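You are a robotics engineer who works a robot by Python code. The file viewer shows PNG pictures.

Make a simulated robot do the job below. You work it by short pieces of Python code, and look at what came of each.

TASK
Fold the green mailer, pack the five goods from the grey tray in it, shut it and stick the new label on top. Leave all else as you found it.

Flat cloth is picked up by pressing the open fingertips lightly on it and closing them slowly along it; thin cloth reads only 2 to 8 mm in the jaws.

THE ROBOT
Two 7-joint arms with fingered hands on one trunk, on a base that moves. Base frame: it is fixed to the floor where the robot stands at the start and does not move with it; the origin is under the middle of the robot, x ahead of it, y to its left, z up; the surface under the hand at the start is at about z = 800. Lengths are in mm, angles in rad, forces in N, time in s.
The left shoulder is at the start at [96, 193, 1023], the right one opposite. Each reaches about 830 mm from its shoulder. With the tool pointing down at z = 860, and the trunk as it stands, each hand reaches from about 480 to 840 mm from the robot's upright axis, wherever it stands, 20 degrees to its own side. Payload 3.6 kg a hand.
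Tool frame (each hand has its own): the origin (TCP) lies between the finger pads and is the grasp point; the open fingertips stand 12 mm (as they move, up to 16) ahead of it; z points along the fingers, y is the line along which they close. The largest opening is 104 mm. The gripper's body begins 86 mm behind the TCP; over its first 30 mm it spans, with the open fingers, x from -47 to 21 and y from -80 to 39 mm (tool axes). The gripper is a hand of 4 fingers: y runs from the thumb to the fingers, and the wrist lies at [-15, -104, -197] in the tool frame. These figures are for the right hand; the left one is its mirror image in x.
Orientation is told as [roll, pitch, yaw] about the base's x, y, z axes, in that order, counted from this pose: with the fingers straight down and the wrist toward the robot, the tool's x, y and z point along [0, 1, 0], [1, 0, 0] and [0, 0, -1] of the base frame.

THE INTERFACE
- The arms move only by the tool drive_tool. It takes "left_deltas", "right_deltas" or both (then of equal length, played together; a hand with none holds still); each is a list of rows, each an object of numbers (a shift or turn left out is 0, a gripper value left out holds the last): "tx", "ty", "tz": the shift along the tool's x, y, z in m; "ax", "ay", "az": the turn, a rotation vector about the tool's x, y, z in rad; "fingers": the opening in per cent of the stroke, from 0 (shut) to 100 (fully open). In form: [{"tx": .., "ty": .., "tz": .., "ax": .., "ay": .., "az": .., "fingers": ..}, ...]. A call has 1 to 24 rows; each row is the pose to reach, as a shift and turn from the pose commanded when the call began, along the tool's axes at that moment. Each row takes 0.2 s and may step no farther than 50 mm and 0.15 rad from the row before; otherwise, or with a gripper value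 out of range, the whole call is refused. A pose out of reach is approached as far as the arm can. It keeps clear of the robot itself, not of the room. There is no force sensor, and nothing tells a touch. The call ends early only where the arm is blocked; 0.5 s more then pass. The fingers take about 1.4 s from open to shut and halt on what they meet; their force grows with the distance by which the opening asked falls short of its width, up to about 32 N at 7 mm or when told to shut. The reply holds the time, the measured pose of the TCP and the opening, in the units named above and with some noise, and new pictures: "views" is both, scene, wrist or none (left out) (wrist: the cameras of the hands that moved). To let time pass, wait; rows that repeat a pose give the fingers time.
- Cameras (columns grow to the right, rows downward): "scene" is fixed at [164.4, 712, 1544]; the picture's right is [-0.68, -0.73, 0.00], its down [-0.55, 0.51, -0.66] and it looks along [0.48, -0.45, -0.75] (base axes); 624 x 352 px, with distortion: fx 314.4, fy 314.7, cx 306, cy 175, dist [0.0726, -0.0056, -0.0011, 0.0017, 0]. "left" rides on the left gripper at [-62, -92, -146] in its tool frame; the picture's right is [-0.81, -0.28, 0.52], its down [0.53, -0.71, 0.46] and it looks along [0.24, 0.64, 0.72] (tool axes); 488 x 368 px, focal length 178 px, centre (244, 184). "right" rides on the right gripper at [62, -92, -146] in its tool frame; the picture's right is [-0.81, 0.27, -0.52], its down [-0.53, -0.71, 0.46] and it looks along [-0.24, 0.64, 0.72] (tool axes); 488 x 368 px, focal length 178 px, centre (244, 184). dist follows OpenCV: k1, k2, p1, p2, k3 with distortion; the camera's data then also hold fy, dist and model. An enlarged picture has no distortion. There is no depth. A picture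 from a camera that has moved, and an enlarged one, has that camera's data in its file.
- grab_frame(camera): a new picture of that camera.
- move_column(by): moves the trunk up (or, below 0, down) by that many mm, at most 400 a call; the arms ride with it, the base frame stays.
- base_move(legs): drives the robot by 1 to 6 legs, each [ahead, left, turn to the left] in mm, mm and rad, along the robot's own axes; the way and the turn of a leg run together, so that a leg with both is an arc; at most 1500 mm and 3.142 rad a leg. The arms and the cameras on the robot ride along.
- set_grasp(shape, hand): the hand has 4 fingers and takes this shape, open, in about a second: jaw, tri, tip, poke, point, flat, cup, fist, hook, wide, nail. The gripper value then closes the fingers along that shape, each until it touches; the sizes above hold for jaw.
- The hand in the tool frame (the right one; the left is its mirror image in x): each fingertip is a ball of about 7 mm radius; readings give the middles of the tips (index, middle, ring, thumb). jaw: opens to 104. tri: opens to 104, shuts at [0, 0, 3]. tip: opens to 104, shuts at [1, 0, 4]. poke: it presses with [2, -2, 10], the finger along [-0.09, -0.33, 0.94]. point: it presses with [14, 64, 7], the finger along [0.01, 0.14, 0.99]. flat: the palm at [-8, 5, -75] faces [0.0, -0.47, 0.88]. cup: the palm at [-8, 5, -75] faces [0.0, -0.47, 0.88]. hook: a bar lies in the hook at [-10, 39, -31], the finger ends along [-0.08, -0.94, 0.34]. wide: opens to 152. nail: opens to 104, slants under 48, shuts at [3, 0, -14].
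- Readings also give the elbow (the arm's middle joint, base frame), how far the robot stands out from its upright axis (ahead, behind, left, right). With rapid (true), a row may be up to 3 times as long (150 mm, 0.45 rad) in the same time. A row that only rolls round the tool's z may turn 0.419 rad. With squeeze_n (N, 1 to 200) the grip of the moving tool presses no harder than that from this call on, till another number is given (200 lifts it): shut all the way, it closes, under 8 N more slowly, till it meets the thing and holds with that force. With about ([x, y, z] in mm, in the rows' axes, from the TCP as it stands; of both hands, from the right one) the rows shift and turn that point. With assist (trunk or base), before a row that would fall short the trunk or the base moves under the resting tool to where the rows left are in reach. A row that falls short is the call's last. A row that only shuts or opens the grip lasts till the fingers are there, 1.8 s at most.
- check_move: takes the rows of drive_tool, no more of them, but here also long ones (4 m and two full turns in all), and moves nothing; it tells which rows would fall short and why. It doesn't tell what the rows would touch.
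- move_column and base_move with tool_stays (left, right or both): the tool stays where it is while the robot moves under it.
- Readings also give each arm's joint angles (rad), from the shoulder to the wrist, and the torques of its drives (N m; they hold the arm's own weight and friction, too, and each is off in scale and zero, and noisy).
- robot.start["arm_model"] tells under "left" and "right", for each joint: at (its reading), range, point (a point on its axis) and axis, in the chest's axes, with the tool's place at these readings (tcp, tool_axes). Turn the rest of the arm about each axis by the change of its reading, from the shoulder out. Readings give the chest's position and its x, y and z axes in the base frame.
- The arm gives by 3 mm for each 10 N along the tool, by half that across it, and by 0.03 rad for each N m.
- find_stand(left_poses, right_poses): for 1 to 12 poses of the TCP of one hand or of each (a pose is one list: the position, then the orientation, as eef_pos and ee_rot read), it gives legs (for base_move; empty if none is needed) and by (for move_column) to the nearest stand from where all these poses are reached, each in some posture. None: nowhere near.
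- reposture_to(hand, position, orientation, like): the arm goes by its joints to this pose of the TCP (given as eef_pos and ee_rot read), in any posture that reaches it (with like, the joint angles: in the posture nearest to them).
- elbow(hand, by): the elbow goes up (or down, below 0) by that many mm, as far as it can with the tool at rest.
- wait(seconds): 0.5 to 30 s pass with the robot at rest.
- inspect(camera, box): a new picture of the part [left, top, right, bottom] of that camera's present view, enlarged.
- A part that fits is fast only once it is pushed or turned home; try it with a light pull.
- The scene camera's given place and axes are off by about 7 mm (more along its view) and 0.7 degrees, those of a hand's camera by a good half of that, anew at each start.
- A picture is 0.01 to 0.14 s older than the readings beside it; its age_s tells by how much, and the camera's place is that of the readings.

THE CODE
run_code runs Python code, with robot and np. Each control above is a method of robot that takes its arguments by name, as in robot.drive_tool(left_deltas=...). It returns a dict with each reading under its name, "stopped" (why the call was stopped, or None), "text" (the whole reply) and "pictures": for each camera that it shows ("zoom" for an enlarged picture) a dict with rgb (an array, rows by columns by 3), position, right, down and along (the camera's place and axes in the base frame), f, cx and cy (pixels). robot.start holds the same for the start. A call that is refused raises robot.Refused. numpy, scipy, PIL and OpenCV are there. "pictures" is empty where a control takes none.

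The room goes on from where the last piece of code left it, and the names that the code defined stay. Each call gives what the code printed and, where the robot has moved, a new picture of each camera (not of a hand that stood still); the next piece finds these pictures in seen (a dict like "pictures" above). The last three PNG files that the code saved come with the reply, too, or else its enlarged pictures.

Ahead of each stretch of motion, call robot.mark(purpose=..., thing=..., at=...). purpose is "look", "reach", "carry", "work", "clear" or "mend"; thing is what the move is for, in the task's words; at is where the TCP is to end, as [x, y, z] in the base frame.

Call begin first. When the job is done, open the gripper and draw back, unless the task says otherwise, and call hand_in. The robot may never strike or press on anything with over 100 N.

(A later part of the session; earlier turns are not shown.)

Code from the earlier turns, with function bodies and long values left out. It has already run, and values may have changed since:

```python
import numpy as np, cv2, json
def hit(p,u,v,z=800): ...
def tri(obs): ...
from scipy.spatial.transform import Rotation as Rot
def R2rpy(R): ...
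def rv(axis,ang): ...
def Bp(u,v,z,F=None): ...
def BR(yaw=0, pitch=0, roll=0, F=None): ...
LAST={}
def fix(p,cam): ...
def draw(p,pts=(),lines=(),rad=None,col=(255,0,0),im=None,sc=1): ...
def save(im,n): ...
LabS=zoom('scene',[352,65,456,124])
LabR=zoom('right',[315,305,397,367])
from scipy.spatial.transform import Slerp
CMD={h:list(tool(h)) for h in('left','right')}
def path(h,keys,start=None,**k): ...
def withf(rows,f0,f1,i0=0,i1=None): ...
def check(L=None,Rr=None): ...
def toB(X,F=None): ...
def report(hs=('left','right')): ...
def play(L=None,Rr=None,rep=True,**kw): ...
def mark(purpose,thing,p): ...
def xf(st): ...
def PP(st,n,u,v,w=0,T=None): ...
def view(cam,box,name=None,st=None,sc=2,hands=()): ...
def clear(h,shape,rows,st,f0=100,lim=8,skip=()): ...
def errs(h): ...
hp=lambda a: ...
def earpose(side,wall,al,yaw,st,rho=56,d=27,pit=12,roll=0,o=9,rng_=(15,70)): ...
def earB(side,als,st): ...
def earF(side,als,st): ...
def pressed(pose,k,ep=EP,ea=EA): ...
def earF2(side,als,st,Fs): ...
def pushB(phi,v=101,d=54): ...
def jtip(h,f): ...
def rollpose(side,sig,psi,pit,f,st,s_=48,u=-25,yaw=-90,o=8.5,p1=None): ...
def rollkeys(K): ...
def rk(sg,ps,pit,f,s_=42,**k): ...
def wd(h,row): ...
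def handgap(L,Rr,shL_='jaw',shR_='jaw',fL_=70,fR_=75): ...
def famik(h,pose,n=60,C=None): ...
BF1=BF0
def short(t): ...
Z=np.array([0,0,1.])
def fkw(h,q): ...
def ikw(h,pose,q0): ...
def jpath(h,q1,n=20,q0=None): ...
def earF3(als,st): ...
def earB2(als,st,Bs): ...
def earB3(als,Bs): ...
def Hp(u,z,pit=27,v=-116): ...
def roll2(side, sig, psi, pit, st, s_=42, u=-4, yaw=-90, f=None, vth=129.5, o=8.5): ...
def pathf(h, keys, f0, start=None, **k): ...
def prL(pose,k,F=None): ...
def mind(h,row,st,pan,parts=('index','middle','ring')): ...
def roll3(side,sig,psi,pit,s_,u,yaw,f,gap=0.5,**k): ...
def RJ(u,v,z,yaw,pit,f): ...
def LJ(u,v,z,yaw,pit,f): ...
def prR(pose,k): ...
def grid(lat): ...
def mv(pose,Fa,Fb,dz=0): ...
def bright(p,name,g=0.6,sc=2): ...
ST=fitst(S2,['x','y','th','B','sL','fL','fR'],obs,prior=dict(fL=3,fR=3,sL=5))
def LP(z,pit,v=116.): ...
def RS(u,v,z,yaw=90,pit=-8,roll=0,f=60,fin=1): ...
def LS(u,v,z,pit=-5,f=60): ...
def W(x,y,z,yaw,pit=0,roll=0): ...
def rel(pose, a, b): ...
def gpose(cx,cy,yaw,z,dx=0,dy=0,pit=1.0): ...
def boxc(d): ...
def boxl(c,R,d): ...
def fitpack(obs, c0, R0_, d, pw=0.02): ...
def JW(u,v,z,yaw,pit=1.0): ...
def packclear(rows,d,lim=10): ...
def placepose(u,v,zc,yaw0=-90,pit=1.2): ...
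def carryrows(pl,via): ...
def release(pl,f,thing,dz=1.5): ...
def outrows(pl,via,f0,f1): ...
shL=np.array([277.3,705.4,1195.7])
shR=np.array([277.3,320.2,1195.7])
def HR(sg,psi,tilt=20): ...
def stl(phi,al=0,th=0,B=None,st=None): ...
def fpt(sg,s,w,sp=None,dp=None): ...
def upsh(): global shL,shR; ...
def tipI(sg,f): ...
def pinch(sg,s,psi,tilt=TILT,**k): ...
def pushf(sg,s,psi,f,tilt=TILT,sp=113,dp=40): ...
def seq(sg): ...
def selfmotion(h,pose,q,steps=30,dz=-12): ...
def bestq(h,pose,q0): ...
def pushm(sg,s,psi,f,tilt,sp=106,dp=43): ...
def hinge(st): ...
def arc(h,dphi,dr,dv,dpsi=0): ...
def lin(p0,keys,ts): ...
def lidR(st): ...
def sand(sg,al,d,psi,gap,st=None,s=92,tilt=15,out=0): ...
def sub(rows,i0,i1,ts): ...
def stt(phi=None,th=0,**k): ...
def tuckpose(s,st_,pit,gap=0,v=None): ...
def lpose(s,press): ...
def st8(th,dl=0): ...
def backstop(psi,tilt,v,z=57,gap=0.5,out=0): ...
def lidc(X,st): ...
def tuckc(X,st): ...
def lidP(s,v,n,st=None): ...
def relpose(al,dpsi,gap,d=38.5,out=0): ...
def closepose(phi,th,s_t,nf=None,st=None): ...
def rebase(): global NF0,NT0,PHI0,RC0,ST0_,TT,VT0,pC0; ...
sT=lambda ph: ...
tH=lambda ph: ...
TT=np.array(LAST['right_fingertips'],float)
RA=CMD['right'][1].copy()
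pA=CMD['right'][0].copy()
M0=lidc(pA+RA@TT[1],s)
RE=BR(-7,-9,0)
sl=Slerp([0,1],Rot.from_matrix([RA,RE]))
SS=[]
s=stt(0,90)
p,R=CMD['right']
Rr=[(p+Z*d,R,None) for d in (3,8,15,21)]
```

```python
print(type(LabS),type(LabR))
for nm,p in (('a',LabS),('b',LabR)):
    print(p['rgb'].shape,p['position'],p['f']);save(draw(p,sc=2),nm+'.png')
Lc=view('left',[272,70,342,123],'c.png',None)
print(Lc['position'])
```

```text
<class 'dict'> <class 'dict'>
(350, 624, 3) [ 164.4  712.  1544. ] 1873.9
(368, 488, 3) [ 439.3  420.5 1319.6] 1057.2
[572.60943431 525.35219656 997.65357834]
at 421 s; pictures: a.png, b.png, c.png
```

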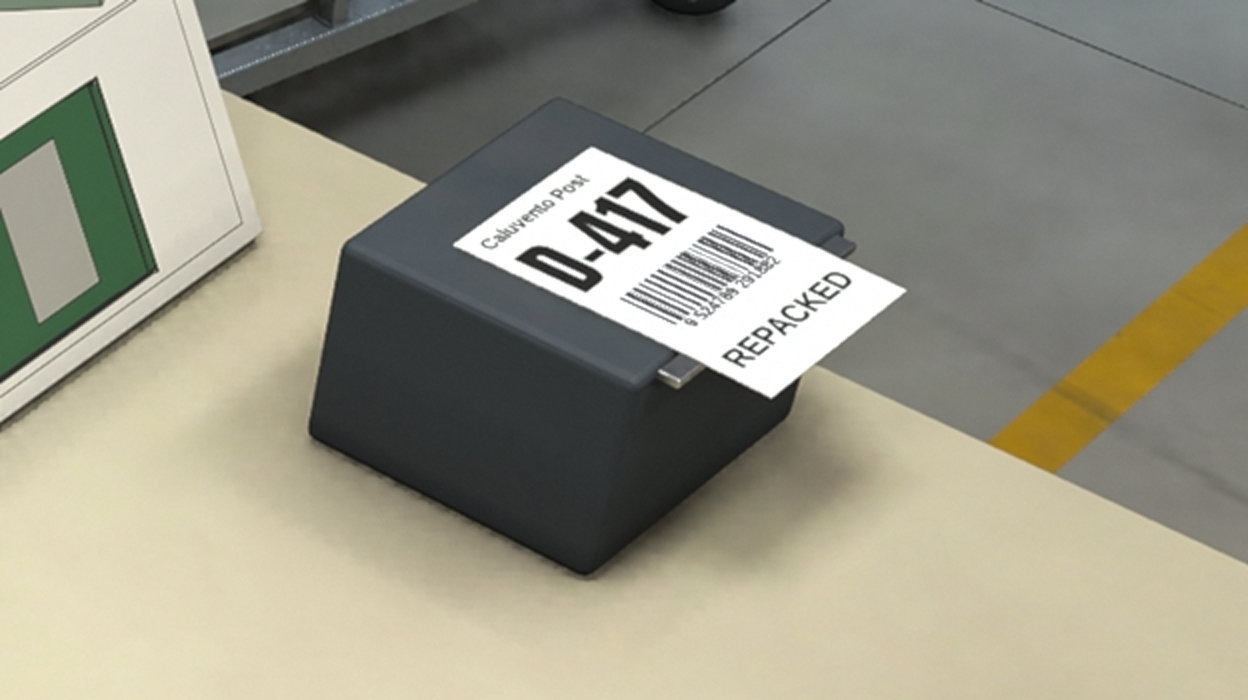

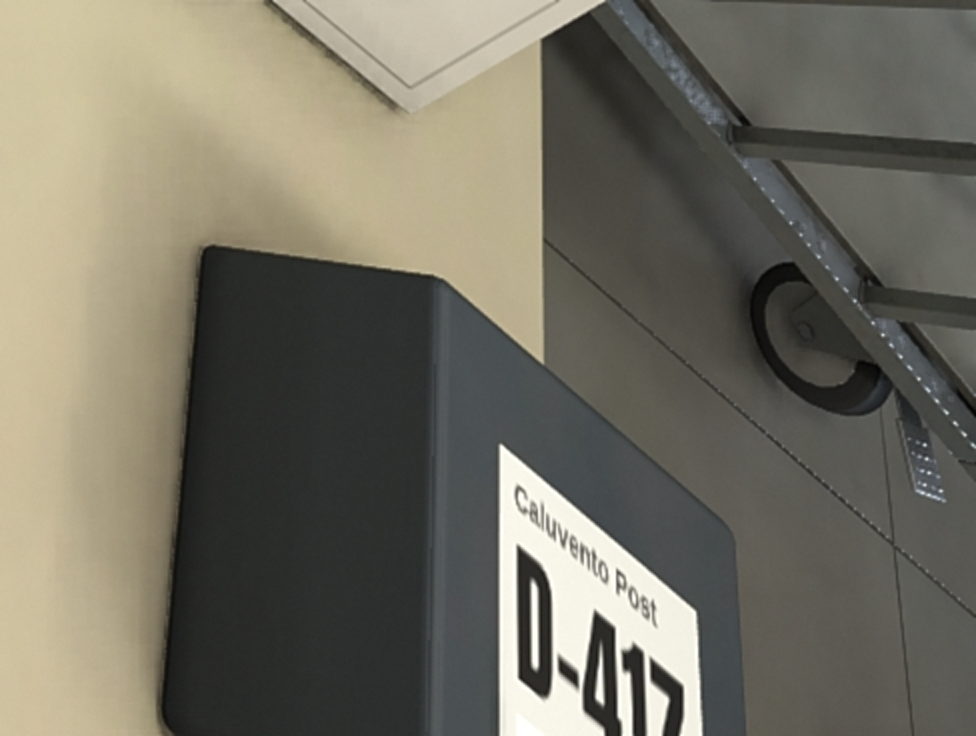

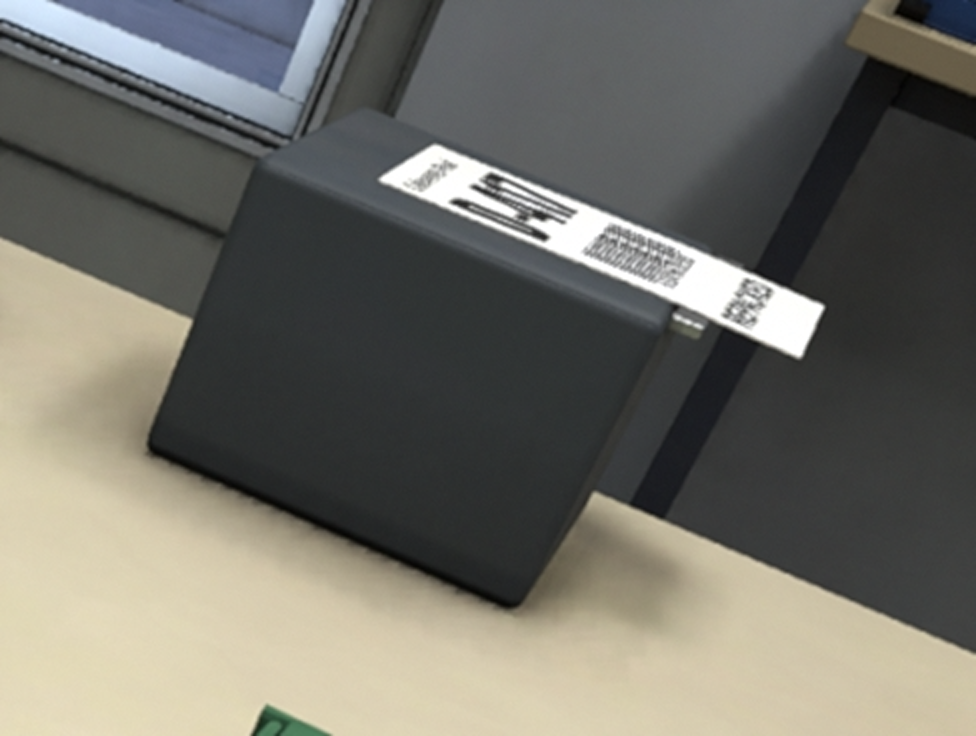

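```python
LS=fix(LabS,'scene');LR=fix(LabR,'right')
pts={'farL':[(LS,453,244),(LR,500,444),(Lc,378,180)],'farR':[(LS,592,146),(LR,697,611),(Lc,435,144)],'nearL':[(LS,772,399),(Lc,802,358)],'nearR':[(LS,907,290),(Lc,825,306)],
 'plateL':[(LS,678,384),(Lc,697,327)],'botNL':[(LS,588,577),(Lc,518,607),(LR,165,730)],'botFL':[(LS,309,433),(Lc,148,448),(LR,204,246)],'topFL':[(LS,345,243),(Lc,260,160),(LR,441,277)],'topNL':[(LS,637,385),(Lc,662,322)]}
LP={}
for k,o in pts.items():
    X,e=tri([(p,c/2,r/2) for p,c,r in o]);LP[k]=X;print(k,X.round(1),np.round(e,1))
print(np.linalg.norm(LP['farL']-LP['nearL']),np.linalg.norm(LP['farR']-LP['nearR']),np.linalg.norm(LP['farL']-LP['farR']),np.linalg.norm(LP['nearL']-LP['nearR']))
for k,o in pts.items(): print(k,hit(LS,o[0][1]/2,o[0][2]/2,880).round(1))
bd=view('scene',[255,0,385,140],'a.png',None)
```

```text
farL [ 707.7 -197.6  874.2] [0.8 0.5 0.4]
farR [ 711.3 -274.1  874.2] [0.6 0.2 0.4]
nearL [ 593.8 -202.1  873.6] [0.2 0.2]
nearR [ 597.5 -278.8  873.6] [0.4 0.4]
plateL [ 618.6 -189.9  872.7] [0.3 0.3]
botNL [ 625.2 -180.7  801.3] [0.8 0.4 1.2]
botFL [ 732.8 -175.9  800.8] [0.9 0.5 0.5]
topFL [ 733.4 -176.7  871.9] [0.7 0.4 0.3]
topNL [ 626.3 -180.3  872.8] [0. 0.]
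114.00680547173872 113.88289076063883 76.53707579481035 76.77099570759532
farL [ 704.1 -190.4  880. ]
farR [ 707.3 -266.   880. ]
nearL [ 589.9 -193.6  880. ]
nearR [ 593.8 -269.7  880. ]
plateL [ 613.3 -179.9  880. ]
botNL [577.  -86.2 880. ]
botFL [673.3 -82.4 880. ]
topFL [ 727.4 -166.9  880. ]
topNL [ 621.4 -170.7  880. ]
at 423 s; pictures: a.png
```

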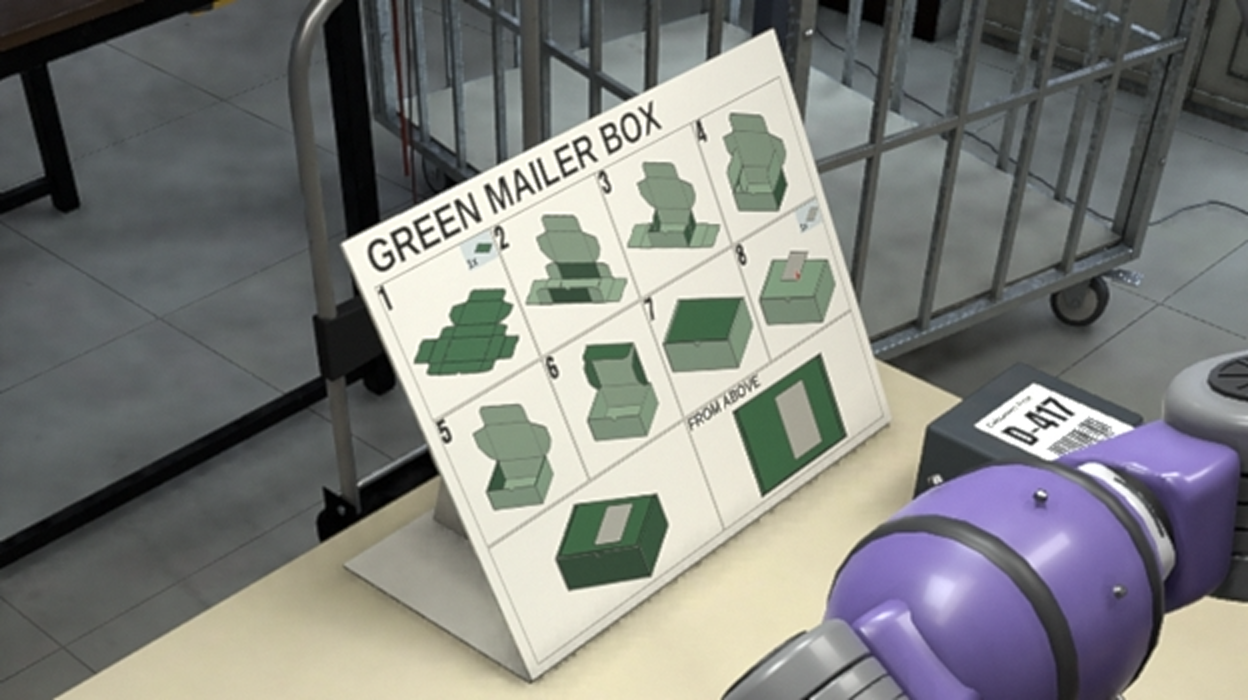

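```python
bd=view('scene',[305,60,385,125],'a.png',None)
bl=view('left',[205,62,275,115],'b.png',None)
```

```text
at 426 s; pictures: a.png, b.png
```

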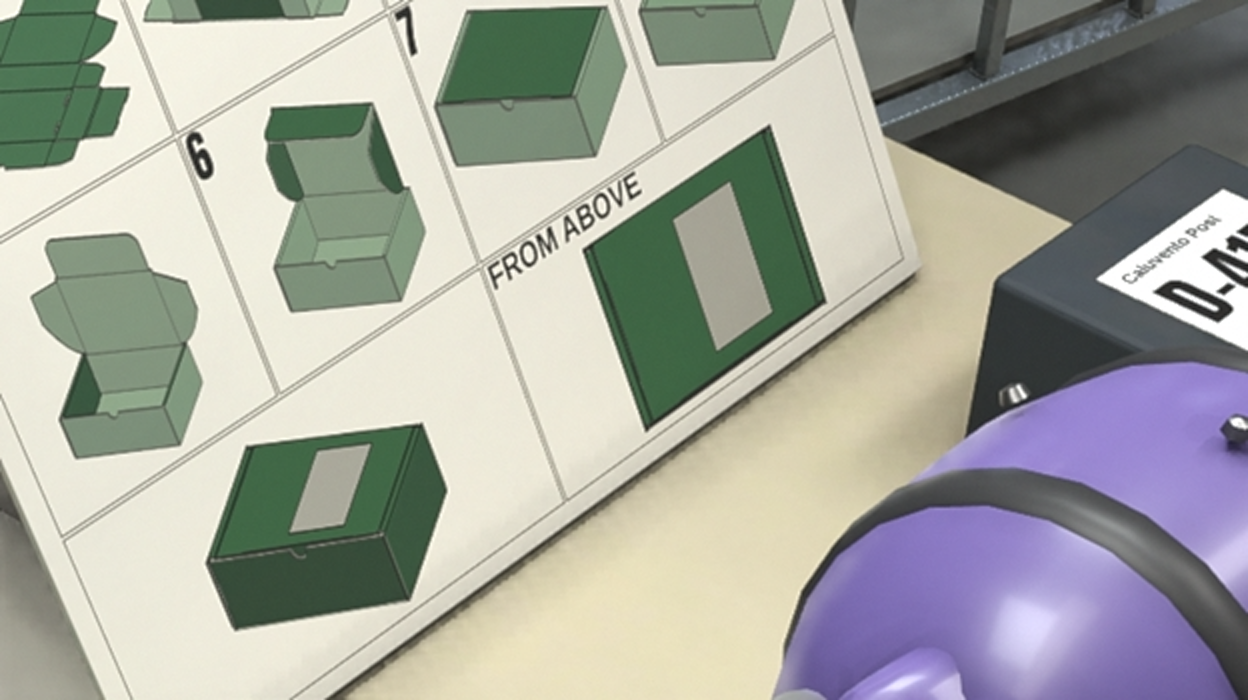

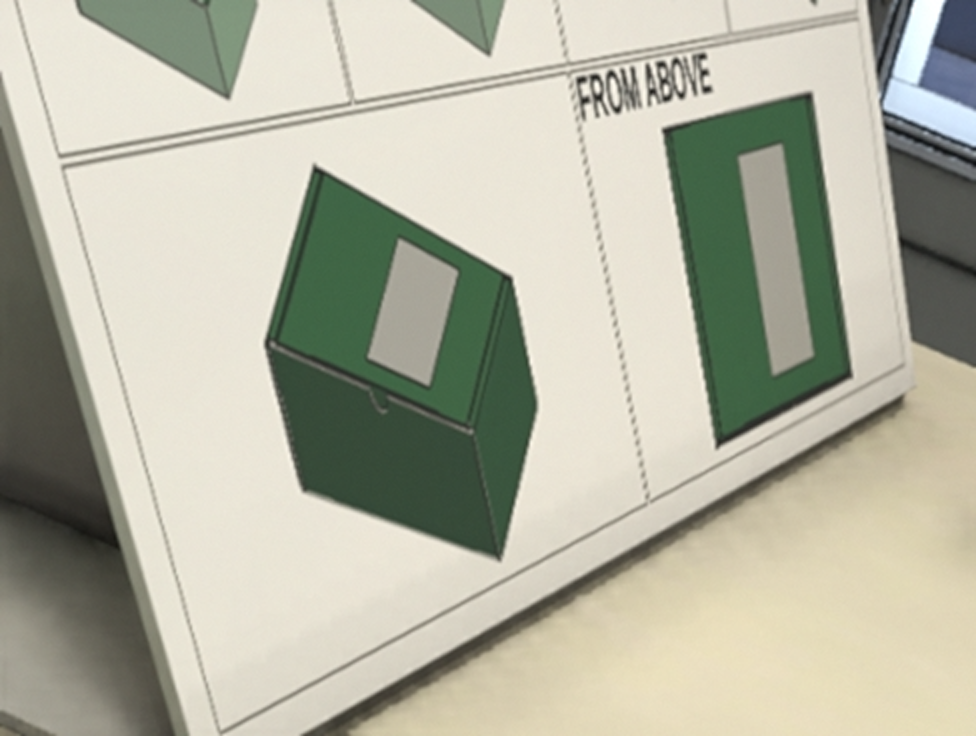

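```python
import cv2
dst=np.float32([[78,121],[78,-121],[-78,-121],[-78,121]])
for bx,lb in (([[584,250],[770,125],[826,301],[646,432]],[[673,220],[731,181],[773,312],[717,351]]),([[663,129],[812,92],[853,376],[717,448]],[[737,155],[783,142],[816,357],[772,378]])):
    H=cv2.getPerspectiveTransform(np.float32(bx),dst);Q=cv2.perspectiveTransform(np.float32([lb]),H)[0];print(Q.round(1).tolist(),Q.mean(0))
print(robot.start['arm_model']['right']['range'])
print(shR,shL)
```

```text
[[57.099998474121094, 18.5], [56.79999923706055, -57.79999923706055], [-58.099998474121094, -57.29999923706055], [-57.099998474121094, 17.799999237060547]] [ -0.31649685 -19.723211  ]
[[57.0, 19.399999618530273], [56.900001525878906, -58.0], [-58.099998474121094, -59.29999923706055], [-57.70000076293945, 19.799999237060547]] [ -0.49591255 -19.528242  ]
[[-1.15192, 2.96706], [-0.40143, 2.56563], [-2.56563, 2.56563], [0.03491, 2.51327], [-2.86234, 2.86234], [-2.00713, 2.00713], [-3.00197, 3.00197]]
[ 108.16339092  134.58820494 1193.56182684] [ 108.39970899  519.78813084 1193.52660884]
at 426 s; pictures: none, as the robot has not moved
```

```python
LN=(LP['nearL']+LP['nearR'])/2;LF=(LP['farL']+LP['farR'])/2;LH=np.degrees(np.arctan2(*(LF-LN)[[1,0]]));print(LN,LF,LH)
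def RT(head,gam=0,roll=0):
    # thumb on top, fingers pointing along heading, tilted down by gam
    return rv(Z,np.radians(head))@rv([0,1,0],np.radians(gam))@rv([1,0,0],np.radians(roll))@np.array([[0,-1,0],[0,0,-1],[1,0,0]],float).T
dL=np.array([np.cos(np.radians(LH)),np.sin(np.radians(LH)),0])
print(LAST['right_joint angles'])
for dh in (0,-15):
    G=(LN+dL*8+Z*1,RT(LH+dh),None)
    print('grasp',dh,wd('right',G));famik('right',G[:2])
    gam=18;Pl=(Bp(57-106*np.cos(np.radians(gam)),-19.5,81+106*np.sin(np.radians(gam))),rv(BF1[2],np.radians(gam))@RT(ST['th']+dh),None)
    print('lay',Pl[0].round(),wd('right',Pl));famik('right',Pl[:2])
print('natural')
G=W(*(LN+dL*8),LH,70);print(wd('right',G));famik('right',G)
print({k:LAST[k] for k in LAST if 'stand' in k or 'out' in k or 'base' in k})
```

```text
[ 595.62050549 -240.41604832  873.59959456] [ 709.47303752 -235.87243558  874.20690881] 2.2853401426602464
[1.742, 0.342, -1.504, 1.979, 0.833, -1.703, 1.655]
grasp 0 519
   0.78 [ 0.76  0.45  0.74  1.27  0.81 -1.19  2.23] [-338. -321.  141.]
   0.50 [ 0.5   0.84  0.25  1.27  1.28 -0.78  2.51] [-405. -401.  192.]
   0.48 [ 0.54  1.23 -0.35  1.27  1.81 -0.36  2.52] [-408. -455.  281.]
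   0.47 [ 1.82  0.29  2.1   1.27 -0.55 -1.35  1.11] [-157. -285.  319.]
   0.27 [ 1.1   1.38 -1.19  1.27  2.59 -0.18  2.02] [-385. -466.  332.]
   0.03 [ 1.69  1.38 -1.94  1.27 -2.83 -0.16  1.31] [-368. -467.  356.]
   0.15 [ 2.04  1.33 -2.41  1.27 -2.28 -0.22  0.87] [-351. -464.  374.]
   0.17 [ 2.03  0.45  2.39  1.27 -0.84 -1.17  0.89] [-168. -325.  374.]
   0.12 [ 2.07  1.32 -2.45  1.27 -2.24 -0.22  0.85] [-350. -464.  375.]
   0.40 [ 0.86  0.37  0.88  1.27 -2.46  1.28 -1.02] [-311. -301.  141.]
   0.88 [ 0.55  0.73  0.38  1.27 -1.98  0.9  -0.69] [-393. -381.  172.]
   1.23 [ 0.47  1.1  -0.1   1.27 -1.55  0.5  -0.57] [-413. -441.  250.]
   0.03 [ 1.63  0.21  1.85  1.27  2.83  1.44 -1.83] [-166. -264.  270.]
   1.23 [ 0.58  1.26 -0.43  1.27 -1.25  0.33 -0.65] [-405. -457.  289.]
   0.27 [ 1.81  0.29  2.09  1.27  2.6   1.35 -2.03] [-157. -284.  317.]
   1.21 [ 0.86  1.35 -0.88  1.27 -0.86  0.22 -0.88] [-393. -465.  319.]
   1.18 [ 1.2   1.39 -1.33  1.27 -0.41  0.17 -1.23] [-382. -467.  336.]
   0.71 [ 1.62  1.39 -1.85  1.27  0.2   0.16 -1.75] [-370. -467.  353.]
   0.03 [-1.12  1.81  0.76  1.27  0.83  0.21 -2.24] [-353. -465.  372.]
lay [497. 289. 914.] 309
   0.04 [ 0.42 -0.26 -0.51  2.26 -0.48 -1.73 -2.96] [-417.  -69.   95.]
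   0.10 [ 0.93  0.31 -0.97  2.26  0.07 -1.91 -2.14] [-285. -241.  130.]
   0.23 [ 1.43  0.49 -1.45  2.26  0.43 -1.78 -1.61] [-199. -291.  233.]
   0.23 [ 2.34  0.17 -2.33  2.26  0.77 -1.19 -0.8 ] [-136. -206.  472.]
   0.03 [ 0.57 -0.03 -0.64  2.26  2.83  1.85  0.45] [-376. -137.   87.]
   0.03 [ 1.23  0.45 -1.26  2.26 -2.83  1.85  1.35] [-228. -280.  191.]
   0.25 [ 1.92  0.43 -1.93  2.26 -2.49  1.53  1.94] [-147. -278.  353.]
grasp -15 490
   0.50 [ 0.77  0.29  0.77  1.45  0.51 -1.1   2.5 ] [-329. -276.  121.]
   0.03 [ 0.51  0.67  0.34  1.45  0.75 -0.81  2.97] [-402. -366.  157.]
   0.43 [ 1.22  0.03  1.34  1.45  0.11 -1.27  1.92] [-216. -209.  175.]
   0.03 [ 0.43  0.95  0.04  1.45  0.82 -0.59 -2.97] [-419. -419.  213.]
   0.45 [ 1.65  0.04  1.85  1.45 -0.24 -1.24  1.45] [-152. -214.  271.]
   0.52 [ 0.54  1.24 -0.42  1.45  0.72 -0.37 -2.48] [-408. -456.  284.]
   0.47 [ 1.71  0.07  1.94  1.45 -0.29 -1.22  1.37] [-146. -220.  289.]
   0.67 [ 0.64  1.29 -0.58  1.45  0.65 -0.33 -2.33] [-402. -460.  299.]
   0.51 [ 1.81  0.11  2.05  1.45 -0.37 -1.19  1.26] [-141. -232.  314.]
   0.91 [ 0.86  1.35 -0.89  1.45  0.51 -0.28 -2.09] [-393. -465.  318.]
   0.47 [ 1.85  0.13  2.1   1.45 -0.4  -1.17  1.21] [-139. -238.  325.]
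   1.04 [ 1.01  1.37 -1.08  1.45  0.42 -0.26 -1.96] [-388. -466.  327.]
   0.99 [ 1.42  1.39 -1.58  1.45  0.19 -0.24 -1.63] [-376. -467.  345.]
   0.25 [ 2.01  1.34 -2.31  1.45 -0.24 -0.24 -1.04] [-354. -465.  373.]
   0.03 [-1.12  1.8   0.82  1.45 -0.25 -0.24 -1.02] [-354. -465.  373.]
   0.30 [-0.86  1.91  0.4   1.45 -0.57 -0.3  -0.54] [-328. -458.  397.]
   0.03 [ 2.17  0.42  2.54  1.45 -0.67 -0.93  0.76] [-162. -314.  410.]
   0.39 [-0.77  2.02  0.17  1.45 -0.73 -0.38 -0.22] [-302. -446.  415.]
   0.03 [ 0.98  0.13  1.05  1.45 -2.83  1.22 -0.93] [-270. -233.  137.]
   0.43 [ 0.55  0.58  0.43  1.45 -2.43  0.88 -0.27] [-391. -347.  144.]
   0.03 [ 1.73  0.07  1.96  1.45  2.83  1.22 -1.79] [-145. -222.  294.]
   0.36 [ 0.66  1.3  -0.6   1.45 -2.5   0.32  0.82] [-401. -461.  300.]
   0.03 [ 1.21  1.39 -1.33  1.45 -2.83  0.24  1.35] [-382. -467.  337.]
   0.13 [-0.97  1.84  0.61  1.45  2.73  0.26  2.35] [-343. -462.  384.]
lay [497. 289. 914.] 346
   0.14 [ 0.51 -0.26 -0.64  2.11 -0.7  -1.83 -2.67] [-392.  -67.   99.]
   0.13 [ 1.68  0.31 -1.69  2.11  0.64 -1.88 -1.2 ] [-151. -240.  288.]
   0.40 [ 2.19  0.13 -2.16  2.11  0.96 -1.47 -0.81] [-126. -188.  429.]
   0.06 [ 0.63 -0.12 -0.74  2.11  2.59  1.94  0.64] [-359. -109.   95.]
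   0.03 [ 1.52  0.32 -1.54  2.11 -2.64  1.97  1.78] [-171. -242.  246.]
   0.36 [ 2.    0.23 -1.99  2.11 -2.29  1.65  2.19] [-128. -217.  375.]
natural
598
   0.45 [ 0.9   0.58  0.77  0.48  2.16 -1.18 -2.15] [-316. -355.  176.]
   0.45 [ 1.    0.52  1.16  0.48  1.7  -1.28 -2.1 ] [-299. -346.  179.]
   0.04 [ 0.81  0.7   0.21  0.48  2.82 -1.09 -2.28] [-333. -373.  184.]
   0.45 [ 1.16  0.5   1.69  0.48  1.1  -1.44 -2.13] [-276. -343.  193.]
   0.03 [ 0.83  0.83 -0.36  0.48 -2.83 -1.09 -2.44] [-338. -390.  201.]
   0.03 [ 1.37  0.61  2.54  0.48  0.16 -1.57 -2.32] [-261. -362.  225.]
   0.14 [ 1.35  0.89 -2.43  0.48 -1.12 -1.43 -2.59] [-293. -399.  246.]
   0.45 [ 0.9   0.58  0.78  0.48 -0.99  1.18  1.  ] [-316. -354.  176.]
   0.45 [ 0.81  0.71  0.2   0.48 -0.3   1.09  0.86] [-334. -373.  185.]
   0.45 [ 1.1   0.5   1.52  0.48 -1.84  1.39  1.03] [-283. -343.  187.]
   0.45 [ 0.81  0.74  0.05  0.48 -0.13  1.08  0.82] [-336. -378.  188.]
   0.45 [ 1.2   0.51  1.84  0.48 -2.21  1.47  0.99] [-271. -344.  198.]
   0.45 [ 0.82  0.83 -0.33  0.48  0.28  1.08  0.71] [-339. -390.  200.]
   0.45 [ 0.9   0.91 -0.79  0.48  0.73  1.13  0.61] [-335. -399.  214.]
   0.45 [ 1.04  0.95 -1.32  0.48  1.17  1.22  0.54] [-325. -405.  228.]
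   0.45 [ 1.26  0.94 -2.07  0.48  1.74  1.36  0.53] [-304. -404.  242.]
{'stands out': [634.0, 260.0, 397.0, 324.0], "left joints allow a turn about the tool's z of": [0.349, -0.524], "right joints allow a turn about the tool's z of": [1.745, -4.014], 'left hand out of reach, approached as far as the arm can': 'row 9 (row 9: joint 4 at its end (1 is at the shoulder); short by 8.0 mm and 0.035 rad)'}
at 426 s; pictures: none, as the robot has not moved
```

```python
q0=np.array(LAST['right_joint angles'])
def trace(h,rows,q0=None,pr=True):
    q=np.array(LAST[h+'_joint angles']) if q0 is None else q0;out=[]
    for r_ in rows:
        z=ikw(h,r_,q);q=z[0] if isinstance(z,tuple) else z;out.append(q)
        if pr: print(r_[0].round(),q.round(2))
    return np.array(out)
for dh in (0,-8,-14):
    PG=(LN+dL*(-45)+Z*1,RT(LH+dh),None);G=(LN+dL*8+Z*1,RT(LH+dh),None)
    z=ikw('right',PG,np.array([0.9,1.3,-0.9,1.5,0.5,-0.35,-2.0]));qg=z[0] if isinstance(z,tuple) else z
    print(dh,qg.round(2),trace('right',[G],qg,False).round(2))
    jp=jpath('right',qg,n=9);print([x[0].round().tolist() for x in jp])
```

```text
0 [ 0.83  1.53 -1.07  1.43  0.36  0.14 -1.98] [[ 1.32  1.39 -1.47  1.27 -0.25  0.16 -1.37]]
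[[488.0, 353.0, 914.0], [520.0, 312.0, 876.0], [553.0, 250.0, 838.0], [581.0, 169.0, 804.0], [599.0, 74.0, 781.0], [604.0, -26.0, 777.0], [596.0, -119.0, 794.0], [578.0, -193.0, 829.0], [551.0, -242.0, 875.0]]
-8 [ 0.27  1.5  -0.47  1.54 -0.11 -0.07 -1.46] [[ 1.38  1.4  -1.54  1.38  0.51 -0.06 -2.03]]
[[488.0, 353.0, 914.0], [523.0, 318.0, 878.0], [556.0, 251.0, 837.0], [578.0, 157.0, 798.0], [584.0, 45.0, 773.0], [577.0, -66.0, 772.0], [564.0, -160.0, 797.0], [555.0, -220.0, 836.0], [551.0, -242.0, 875.0]]
-14 [ 0.51  1.51 -0.72  1.6  -0.06 -0.23 -1.43] [[ 0.92  1.36 -0.97  1.44  0.51 -0.25 -2.08]]
[[488.0, 353.0, 914.0], [522.0, 313.0, 880.0], [553.0, 246.0, 842.0], [575.0, 158.0, 807.0], [583.0, 55.0, 785.0], [580.0, -49.0, 783.0], [570.0, -140.0, 802.0], [559.0, -207.0, 837.0], [551.0, -242.0, 875.0]]
at 426 s; pictures: none, as the robot has not moved
```

```python
def sh_(pose,dy,dx=0): return (pose[0]+np.array([-dx,-dy,0]),pose[1],None)
gam=18;Pl=(Bp(57-106*np.cos(np.radians(gam)),-19.5,81+106*np.sin(np.radians(gam))),rv(BF1[2],np.radians(gam))@RT(ST['th']),None)
PG=(LN+dL*(-55)+Z*1,RT(LH),None);G=(LN+dL*8+Z*1,RT(LH),None)
def lpress(u,v,z,yaw,pit=-9,f=45,roll=0):
    R=BR(yaw,pit,roll);m=np.array([2.5,7+0.52*f,4.0]);return Bp(u,v,z)-R@m,R,f
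for dy in (-170,-220,-270):
    print('dy',dy)
    for nm,P in (('PG',PG),('G',G),('lay',Pl)):
        q,mg,e=bestq('right',sh_(P,dy),np.array([1.0,0.9,-1.1,1.9,0.4,-0.9,-1.9]));print('  ',nm,q.round(2),round(mg,2),round(e,2),wd('right',sh_(P,dy)))
    for nm,P in (('Lfar',lpress(45,-20,88,-50)),('Lnear',lpress(-50,-5,88,-25))):
        for qq in ([1.8,0.5,-2.1,1.3,0,1.0,2.2],[1.7,0.4,-1.5,1.6,0.8,-1.3,1.0]):
            q,mg,e=bestq('left',sh_(P,dy),np.array(qq));print('  ',nm,q.round(2),round(mg,2),round(e,2),wd('left',sh_(P,dy)))
print(LAST['left_joint angles'])
print([k for k in LAST.keys()])
```

```text
dy -170
   PG [ 0.83  1.5  -1.1   2.   -0.17 -0.46 -1.48] 1.07 0.0 376
   G [ 0.93  1.32 -1.02  1.82  0.22 -0.45 -1.92] 1.09 0.0 417
   lay [ 0.93 -0.23 -1.08  1.77 -0.23 -1.89 -2.16] 0.12 0.0 425
   Lfar [ 2.52  0.6  -2.61  1.76 -1.12  0.33  3.03] -0.04 0.05 428
   Lfar [ 1.65  0.89 -1.34  1.76  1.33 -1.06  0.01] 0.94 0.0 428
   Lnear [ 2.14  1.04 -2.03  2.28  0.93 -0.97  1.04] 0.54 0.0 306
   Lnear [ 1.67  1.09 -1.49  2.28  0.92 -1.17  0.88] 0.84 0.0 306
dy -220
   PG [ 0.82  1.41 -1.06  2.1  -0.1  -0.63 -1.6 ] 1.16 0.0 352
   G [ 0.94  1.24 -1.02  1.91  0.16 -0.61 -1.9 ] 1.11 0.0 396
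   lay [ 1.65 -0.23 -1.66  1.57  0.61 -1.7  -1.39] 0.17 0.0 465
   Lfar [ 2.43  0.83 -2.44  1.73 -1.24  0.51  2.93] 0.07 0.01 434
   Lfar [ 1.62  0.99 -1.29  1.73  1.41 -1.06 -0.14] 0.95 0.0 434
   Lnear [ 2.12  1.21 -2.    2.26  1.   -0.92  0.83] 0.56 0.0 311
   Lnear [ 1.67  1.24 -1.49  2.26  1.   -1.06  0.73] 0.95 0.0 311
dy -270
   PG [ 0.82  1.29 -1.05  2.17 -0.07 -0.81 -1.69] 1.2 0.0 333
   G [ 0.95  1.14 -1.03  1.98  0.12 -0.77 -1.89] 1.11 0.0 380
   lay [ 1.56 -0.39 -1.58  1.33  0.5  -1.69 -1.52] 0.01 0.01 507
   Lfar [ 2.3   1.   -2.23  1.68 -1.27  0.66  2.78] 0.22 0.0 446
   Lfar [ 1.58  1.07 -1.24  1.68  1.5  -1.06 -0.3 ] 0.95 0.0 446
   Lnear [ 0.63  0.34  0.2   2.21 -2.53  1.94  2.91] 0.07 0.0 323
   Lnear [ 1.67  1.37 -1.5   2.21  1.1  -0.96  0.54] 1.04 0.0 323
[1.859, 0.511, -2.15, 0.916, -0.009, 0.983, 2.248]
['stopped', 'text', 'time', 'left_eef_pos', 'left_ee_rot', 'left_finger_gap', 'left_shape', 'left_fingertips', 'left_joint angles', 'left_joint torques', 'left_elbow', 'right_eef_pos', 'right_ee_rot', 'right_finger_gap', 'right_shape', 'right_fingertips', 'right_joint angles', 'right_joint torques', 'right_elbow', 'trunk travel left (down, up)', 'robot x, y, heading', 'stands out', 'chest position', 'chest axes', "left joints allow a turn about the tool's z of", "right joints allow a turn about the tool's z of", 'left hand out of reach, approached as far as the arm can', 'cut short']
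at 426 s; pictures: none, as the robot has not moved
```

```python
print(LAST['trunk travel left (down, up)'],LAST['chest axes'])
def sh3(pose,dy,dz,dx=0): return (pose[0]-np.array([dx,dy,dz]),pose[1],None)
for dy,dz in ((0,0),(0,60),(0,100),(-100,0),(-100,60)):
  for dh in (-10,0,10):
    Pl_=(Pl[0],rv(BF1[2],np.radians(gam))@RT(ST['th']+dh),None);G_=(G[0],RT(LH+dh),None);PG_=(PG[0],RT(LH+dh),None)
    out=[]
    for nm,P,qq in (('G',G_,[1.3,1.1,-1.4,1.4,0.6,-0.5,-1.9]),('lay',Pl_,[1.6,.4,-1.6,2.1,.5,-1.7,-1.4])):
        q,mg,e=bestq('right',sh3(P,dy,dz),np.array(qq));out.append('%s %s %.2f %.1f %d'%(nm,q.round(2),mg,e,wd('right',sh3(P,dy,dz))))
    print(dy,dz,dh,' | '.join(out))
```

```text
[-426.0, 111.0] [[0.8988, -0.0006, -0.4383], [0.0006, 1.0, 0.0], [0.4383, -0.0002, 0.8988]]
0 0 -10 G [ 1.26  1.4  -1.39  1.4   0.47 -0.12 -2.  ] 1.00 0.0 498 | lay [ 2.06  0.26 -2.04  2.17  0.82 -1.55 -0.96] 0.45 0.0 332
0 0 0 G [ 1.6   1.39 -1.82  1.27  0.16  0.16 -1.71] 0.75 0.0 519 | lay [ 1.94  0.43 -1.95  2.26  0.66 -1.52 -1.18] 0.49 0.0 309
0 0 10 G [ 1.51  1.35 -1.71  1.09  0.01  0.43 -1.68] 0.85 0.0 545 | lay [ 1.75  0.6  -1.77  2.32  0.54 -1.44 -1.49] 0.56 0.0 294
0 60 -10 G [ 0.95  1.24 -1.08  1.22  0.36 -0.06 -2.  ] 1.00 0.0 527 | lay [ 1.85  0.27 -2.05  2.06  0.63 -1.57 -1.01] 0.44 0.0 359
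0 60 0 G [ 1.25  1.25 -1.53  1.07  0.4   0.23 -2.  ] 1.00 0.0 547 | lay [ 1.71  0.44 -1.92  2.15  0.46 -1.51 -1.27] 0.50 0.0 337
0 60 10 G [ 1.32  1.19 -1.64  0.86  0.24  0.52 -1.9 ] 0.92 0.0 572 | lay [ 1.56  0.6  -1.77  2.21  0.36 -1.38 -1.53] 0.63 0.0 323
0 100 -10 G [ 0.9   1.12 -1.03  1.06  0.4   0.01 -2.12] 0.88 0.0 549 | lay [ 1.69  0.29 -2.02  1.97  0.5  -1.56 -1.08] 0.45 0.0 380
0 100 0 G [ 1.15  1.13 -1.46  0.89  0.44  0.31 -2.06] 0.94 0.0 568 | lay [ 1.54  0.46 -1.87  2.06  0.33 -1.48 -1.34] 0.53 0.0 360
0 100 10 G [ 1.23  1.03 -1.61  0.6   0.3   0.63 -1.96] 0.95 0.0 592 | lay [ 1.47  0.59 -1.8   2.11  0.26 -1.31 -1.53] 0.70 0.0 347
-100 0 -10 G [ 1.17  1.37 -1.29  1.72  0.13 -0.45 -1.67] 1.20 0.0 438 | lay [ 1.99 -0.04 -1.94  1.88  0.92 -1.6  -0.99] 0.36 0.0 400
-100 0 0 G [ 1.16  1.4  -1.3   1.64  0.27 -0.21 -1.9 ] 1.10 0.0 454 | lay [ 1.95  0.08 -1.92  2.01  0.78 -1.54 -1.11] 0.47 0.0 372
-100 0 10 G [ 1.66  1.4  -1.88  1.52  0.24  0.06 -1.89] 0.69 0.0 476 | lay [ 1.84  0.23 -1.83  2.1   0.64 -1.48 -1.33] 0.52 0.0 350
-100 60 -10 G [ 0.94  1.23 -1.13  1.55 -0.06 -0.4  -1.58] 1.33 0.0 470 | lay [ 1.78 -0.03 -1.96  1.78  0.72 -1.61 -1.04] 0.38 0.0 422
-100 60 0 G [ 0.84  1.24 -0.99  1.47  0.15 -0.15 -1.92] 1.08 0.0 485 | lay [ 1.74  0.1  -1.92  1.9   0.59 -1.54 -1.18] 0.47 0.0 396
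-100 60 10 G [ 1.16  1.28 -1.41  1.35  0.39  0.12 -2.14] 0.86 0.0 506 | lay [ 1.62  0.25 -1.81  2.    0.45 -1.46 -1.41] 0.55 0.0 374
at 426 s; pictures: none, as the robot has not moved
```

```python
qL=np.array(LAST['left_joint angles'])
for yaw,pit,roll,f in [(-20,-20,-7,45),(-35,-15,-7,55),(-50,-9,-7,60),(-70,-9,-7,60),(-90,-9,-7,60)]:
    for nm,(u,v) in (('far',(45,-20)),('near',(-48,-20))):
        P=lpress(u,v,88,yaw,pit,f,0);P=(P[0],P[1]@rv([0,1,0],np.radians(0)),f)
        out=[]
        for qq in (qL,np.array([1.7,0.6,-1.5,1.6,0.9,-1.2,0.6])):
            q,mg,e=bestq('left',P,qq);out.append('%s %.2f %.1f'%(q.round(2),mg,e))
        print(yaw,nm,wd('left',P),' | '.join(out),'gap',handgap([P],[Pl],fL_=f,fR_=0))
```

```text
-20 far 476 [ 2.66 -0.38 -2.91  1.53 -0.    0.33  3.26] -0.35 0.6 | [ 1.82  0.3  -1.51  1.53  1.14 -1.38  0.93] 0.63 0.0 gap [18]
-20 near 396 [ 2.86 -0.48 -2.81  1.91  0.35  0.1   3.05] -0.25 0.2 | [ 1.86  0.37 -1.62  1.91  1.11 -1.42  1.26] 0.59 0.0 gap [-14]
-35 far 455 [ 2.65 -0.23 -2.82  1.63 -0.23  0.18  3.12] -0.26 0.2 | [ 1.76  0.39 -1.46  1.63  1.09 -1.29  0.68] 0.72 0.0 gap [19]
-35 near 374 [ 2.23  0.36 -2.05  2.01  1.18 -0.95  1.22] 0.52 0.0 | [ 1.77  0.46 -1.55  2.01  1.01 -1.37  0.99] 0.64 0.0 gap [-32]
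-50 far 445 [ 2.58 -0.02 -2.72  1.68 -0.51  0.1   2.98] -0.16 0.1 | [ 1.72  0.48 -1.43  1.68  1.13 -1.13  0.38] 0.87 0.0 gap [33]
-50 near 361 [ 2.21  0.47 -2.07  2.06  1.08 -0.8   0.97] 0.50 0.0 | [ 1.69  0.57 -1.49  2.06  0.98 -1.22  0.68] 0.79 0.0 gap [-40]
-70 far 472 [ 2.35  0.27 -2.36  1.54 -0.94  0.45  2.79] 0.21 0.0 | [ 1.69  0.46 -1.36  1.54  1.35 -1.14 -0.17] 0.86 0.0 gap [59]
-70 near 386 [ 2.63  0.08 -2.66  1.95 -0.72  0.03  2.84] -0.09 0.0 | [ 1.7   0.59 -1.47  1.95  1.22 -1.11  0.17] 0.89 0.0 gap [-13]
-90 far 508 [ 2.12  0.35 -2.02  1.34 -1.    0.82  2.33] 0.55 0.0 | [ 1.66  0.38 -1.26  1.34  1.51 -1.26 -0.68] 0.74 0.0 gap [56]
-90 near 420 [ 2.3   0.42 -2.21  1.8  -1.16  0.56  2.67] 0.33 0.0 | [ 1.66  0.55 -1.38  1.8   1.44 -1.18 -0.36] 0.83 0.0 gap [-14]
at 426 s; pictures: none, as the robot has not moved
```

```python
DH=-4
ax=np.array([0,104.4,197.3]);ax/=np.linalg.norm(ax)
p0,R0=CMD['right'];R1=RT(LH+DH);PG=(LN+dL*(-52)+Z*1,R1,None)
a0=R0@ax;a1=R1@ax;Av=np.cross(a0,a1);Av=Av/np.linalg.norm(Av)*np.arccos(a0@a1)
rr=Rot.from_matrix((Rot.from_rotvec(Av).as_matrix()@R0).T@R1).as_rotvec();PSI=(-(rr@ax))%(2*np.pi);print(np.degrees(PSI),np.degrees(np.linalg.norm(Av)))
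from scipy.interpolate import CubicSpline
def sweep(p0,R0,p1,Av,psi,mid,n=24,e0=1.2,e1=1.5):
    t=np.arange(n)+.5;u=np.minimum(1,np.minimum(t/e0,(n-t)/e1));k=np.cumsum(u)/u.sum()
    cs=CubicSpline([0]+[m[0] for m in mid]+[1],[p0]+[m[1] for m in mid]+[p1],bc_type='natural')
    return [(cs(x),Rot.from_rotvec(Av*x).as_matrix()@R0@Rot.from_rotvec(ax*psi*x).as_matrix(),None) for x in k]
Rr=sweep(p0,R0,PG[0],Av,-PSI,[(0.13,[490,305,945]),(0.45,[505,70,945]),(0.8,[522,-175,897])])
Rr=withf(Rr,58,34,12,20)
def steps(h,rows):
    P=[CMD[h]]+list(rows);return max(np.linalg.norm(b[0]-a[0]) for a,b in zip(P[:-1],P[1:])),max(np.linalg.norm(Rot.from_matrix(a[1].T@b[1]).as_rotvec()) for a,b in zip(P[:-1],P[1:]))
print(steps('right',Rr));Q=trace('right',Rr)
STC=stt(-1,90);print(clear('right','jaw',Rr,STC,f0=58,lim=15))
LW=lpress(40,62,135,-90,-9,60,-5)
k1=(CMD['left'][0]+BF1[1]*10+BF1[2]*12+Z*14,CMD['left'][1])
k2=(Bp(52,120,125),Slerp([0,1],Rot.from_matrix([CMD['left'][1],LW[1]]))(0.4).as_matrix())
L=withf(path('left',[k1,k2,LW],v=22,w=0.07,blend=20),100,60,7,13);print(len(L),steps('left',L))
print(clear('left','jaw',L,STC,f0=100,lim=12));print(trace('left',L,pr=False)[::3].round(2));print(handgap(L,Rr,fL_=100,fR_=58))
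print(check(L,Rr))
```

```text
182.9268523803581 43.27610758666925
(np.float64(37.367713049391845), np.float64(0.14420487911331628))
[489. 348. 920.] [ 1.76  0.36 -1.51  2.    0.83 -1.7   1.61]
[489. 333. 931.] [ 1.8   0.41 -1.53  2.06  0.84 -1.67  1.49]
[489. 316. 941.] [ 1.84  0.47 -1.54  2.12  0.84 -1.63  1.36]
[491. 295. 948.] [ 1.88  0.54 -1.56  2.17  0.84 -1.59  1.22]
[492. 269. 953.] [ 1.91  0.62 -1.59  2.23  0.83 -1.53  1.07]
[494. 240. 956.] [ 1.93  0.73 -1.62  2.28  0.82 -1.46  0.91]
[496. 208. 956.] [ 1.96  0.84 -1.65  2.32  0.8  -1.39  0.73]
[499. 173. 955.] [ 1.98  0.96 -1.69  2.36  0.78 -1.29  0.54]
[501. 137. 953.] [ 1.99  1.09 -1.73  2.37  0.76 -1.19  0.33]
[503. 100. 949.] [ 2.    1.21 -1.78  2.37  0.75 -1.09  0.11]
[505.  63. 944.] [ 2.01  1.33 -1.82  2.36  0.74 -0.98 -0.13]
[507.  27. 939.] [ 2.01  1.43 -1.86  2.32  0.76 -0.87 -0.37]
[509.  -9. 933.] [ 2.01  1.52 -1.89  2.28  0.78 -0.77 -0.63]
[510. -43. 927.] [ 2.    1.59 -1.91  2.22  0.82 -0.67 -0.88]
[512. -75. 920.] [ 1.98  1.64 -1.92  2.15  0.87 -0.58 -1.14]
[ 514. -105.  914.] [ 1.95  1.67 -1.93  2.08  0.93 -0.49 -1.38]
[ 517. -133.  908.] [ 1.92  1.68 -1.93  2.    0.99 -0.4  -1.62]
[ 519. -158.  902.] [ 1.88  1.69 -1.93  1.92  1.05 -0.32 -1.85]
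[ 523. -179.  896.] [ 1.83  1.68 -1.93  1.84  1.1  -0.24 -2.06]
[ 527. -197.  890.] [ 1.79  1.66 -1.93  1.76  1.15 -0.16 -2.25]
[ 532. -213.  885.] [ 1.75  1.63 -1.93  1.69  1.16 -0.08 -2.4 ]
[ 537. -226.  881.] [ 1.81  1.6  -2.03  1.61  1.05 -0.01 -2.43]
[ 542. -238.  876.] [ 1.8   1.57 -2.07  1.53  1.32  0.07 -2.82]
[ 544. -242.  875.] [ 1.79  1.55 -2.08  1.5   1.32  0.1  -2.86]

19 (np.float64(18.005874081913245), np.float64(0.06709535536592877))
index-B:4.8@0 index-lid:7.3@2 thumb-eBL:10.3@0
[[ 1.87  0.52 -2.15  0.92 -0.01  1.    2.25]
 [ 1.99  0.53 -2.19  0.96 -0.1   1.04  2.22]
 [ 2.1   0.53 -2.22  1.05 -0.2   1.04  2.17]
 [ 2.19  0.52 -2.25  1.14 -0.29  1.02  2.12]
 [ 2.26  0.49 -2.28  1.22 -0.38  0.97  2.07]
 [ 2.33  0.46 -2.3   1.31 -0.48  0.92  2.03]
 [ 2.38  0.44 -2.32  1.38 -0.54  0.88  2.01]]
[101, 107, 109, 114, 122, 136, 153, 175, 202, 232, 265, 296, 323, 349, 376, 402, 427, 452, 477, 501, 522, 543, 559, 563]
every row is in reach
at 428 s; pictures: scene
```

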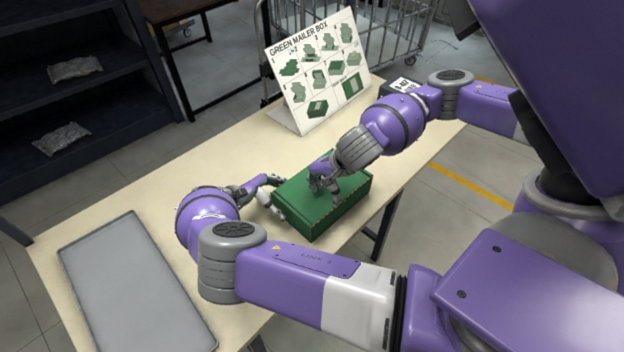

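```python
DH=-11
R1=RT(LH+DH);PG=(LN+dL*(-42)+Z*1,R1,None)
a1=R1@ax;Av=np.cross(a0,a1);Av=Av/np.linalg.norm(Av)*np.arccos(a0@a1)
rr=Rot.from_matrix((Rot.from_rotvec(Av).as_matrix()@R0).T@R1).as_rotvec();PSI=(-(rr@ax))%(2*np.pi);print(np.degrees(PSI))
Rr=withf(sweep(p0,R0,PG[0],Av,-PSI,[(0.13,[490,305,945]),(0.45,[505,70,945]),(0.8,[524,-178,897])],e0=1.0,e1=1.2),58,34,12,20)
print(steps('right',Rr),trace('right',Rr,pr=False)[-4:].round(2),clear('right','jaw',Rr,STC,f0=58,lim=15))
t=check(L,Rr);print(t)
assert 'every row' in t and steps('right',Rr)[1]<0.149
mark('reach','new label',Rr[-1][0])
r=play(L,Rr)
a=view('scene',[365,60,445,125],'a.png',None,hands=('right',))
b=view('right',[150,120,400,330],'b.png',None,hands=('right',))
```

```text
177.20081720029623
(np.float64(37.380283585131366), np.float64(0.13891552377784447)) [[ 1.88  1.61 -2.05  1.73  0.46 -0.21 -1.63]
 [ 1.89  1.58 -2.11  1.66  0.15 -0.17 -1.44]
 [ 1.85  1.54 -2.11  1.59 -0.28 -0.17 -1.13]
 [ 1.81  1.52 -2.08  1.56 -0.45 -0.17 -1.  ]] 
every row is in reach
left tcpB [ 39.1  99.5 145.4] err [0.7 0.4 0.3] [0.003 0.001 0.006] gap 62.9 tips [[-6.4, 38.4, 4.3], [10.9, 39.4, 3.2], [27.5, 38.7, -0.1], [0.1, -38.9, 2.9]]
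   tipsB [[32.1, 62.2, 135.7], [49.4, 61.2, 135.1], [66.2, 61.4, 137.0], [39.3, 138.4, 148.7]]
   q [2.335, 0.456, -2.26, 1.367, -0.614, 0.908, 2.056] tau [17.93, -1.36, 6.55, -3.88, 0.57, 0.04, -0.06] elbowB [-140.  331.  467.]
right tcpB [  -4.  -554.    72.3] err [-1.1 -2.1 -2.3] [0.    0.008 0.006] gap 34.2 tips [[5.9, 24.0, 3.8], [-11.0, 25.2, 3.7], [-27.6, 26.5, 0.5], [-0.9, -25.5, 3.4]]
   tipsB [[-1.4, -560.5, 48.3], [1.4, -543.8, 47.1], [1.2, -526.9, 45.8], [-0.3, -553.7, 97.8]]
   q [1.695, 1.517, -1.976, 1.543, -0.471, -0.157, -0.984] tau [9.58, 4.62, 9.47, -0.94, -0.27, -0.15, -0.03] elbowB [-409. -475.  370.]
t 435.1 chest [91.3, 326.8, 1204.1]
at 435 s; pictures: scene, right, left, a.png, b.png
```

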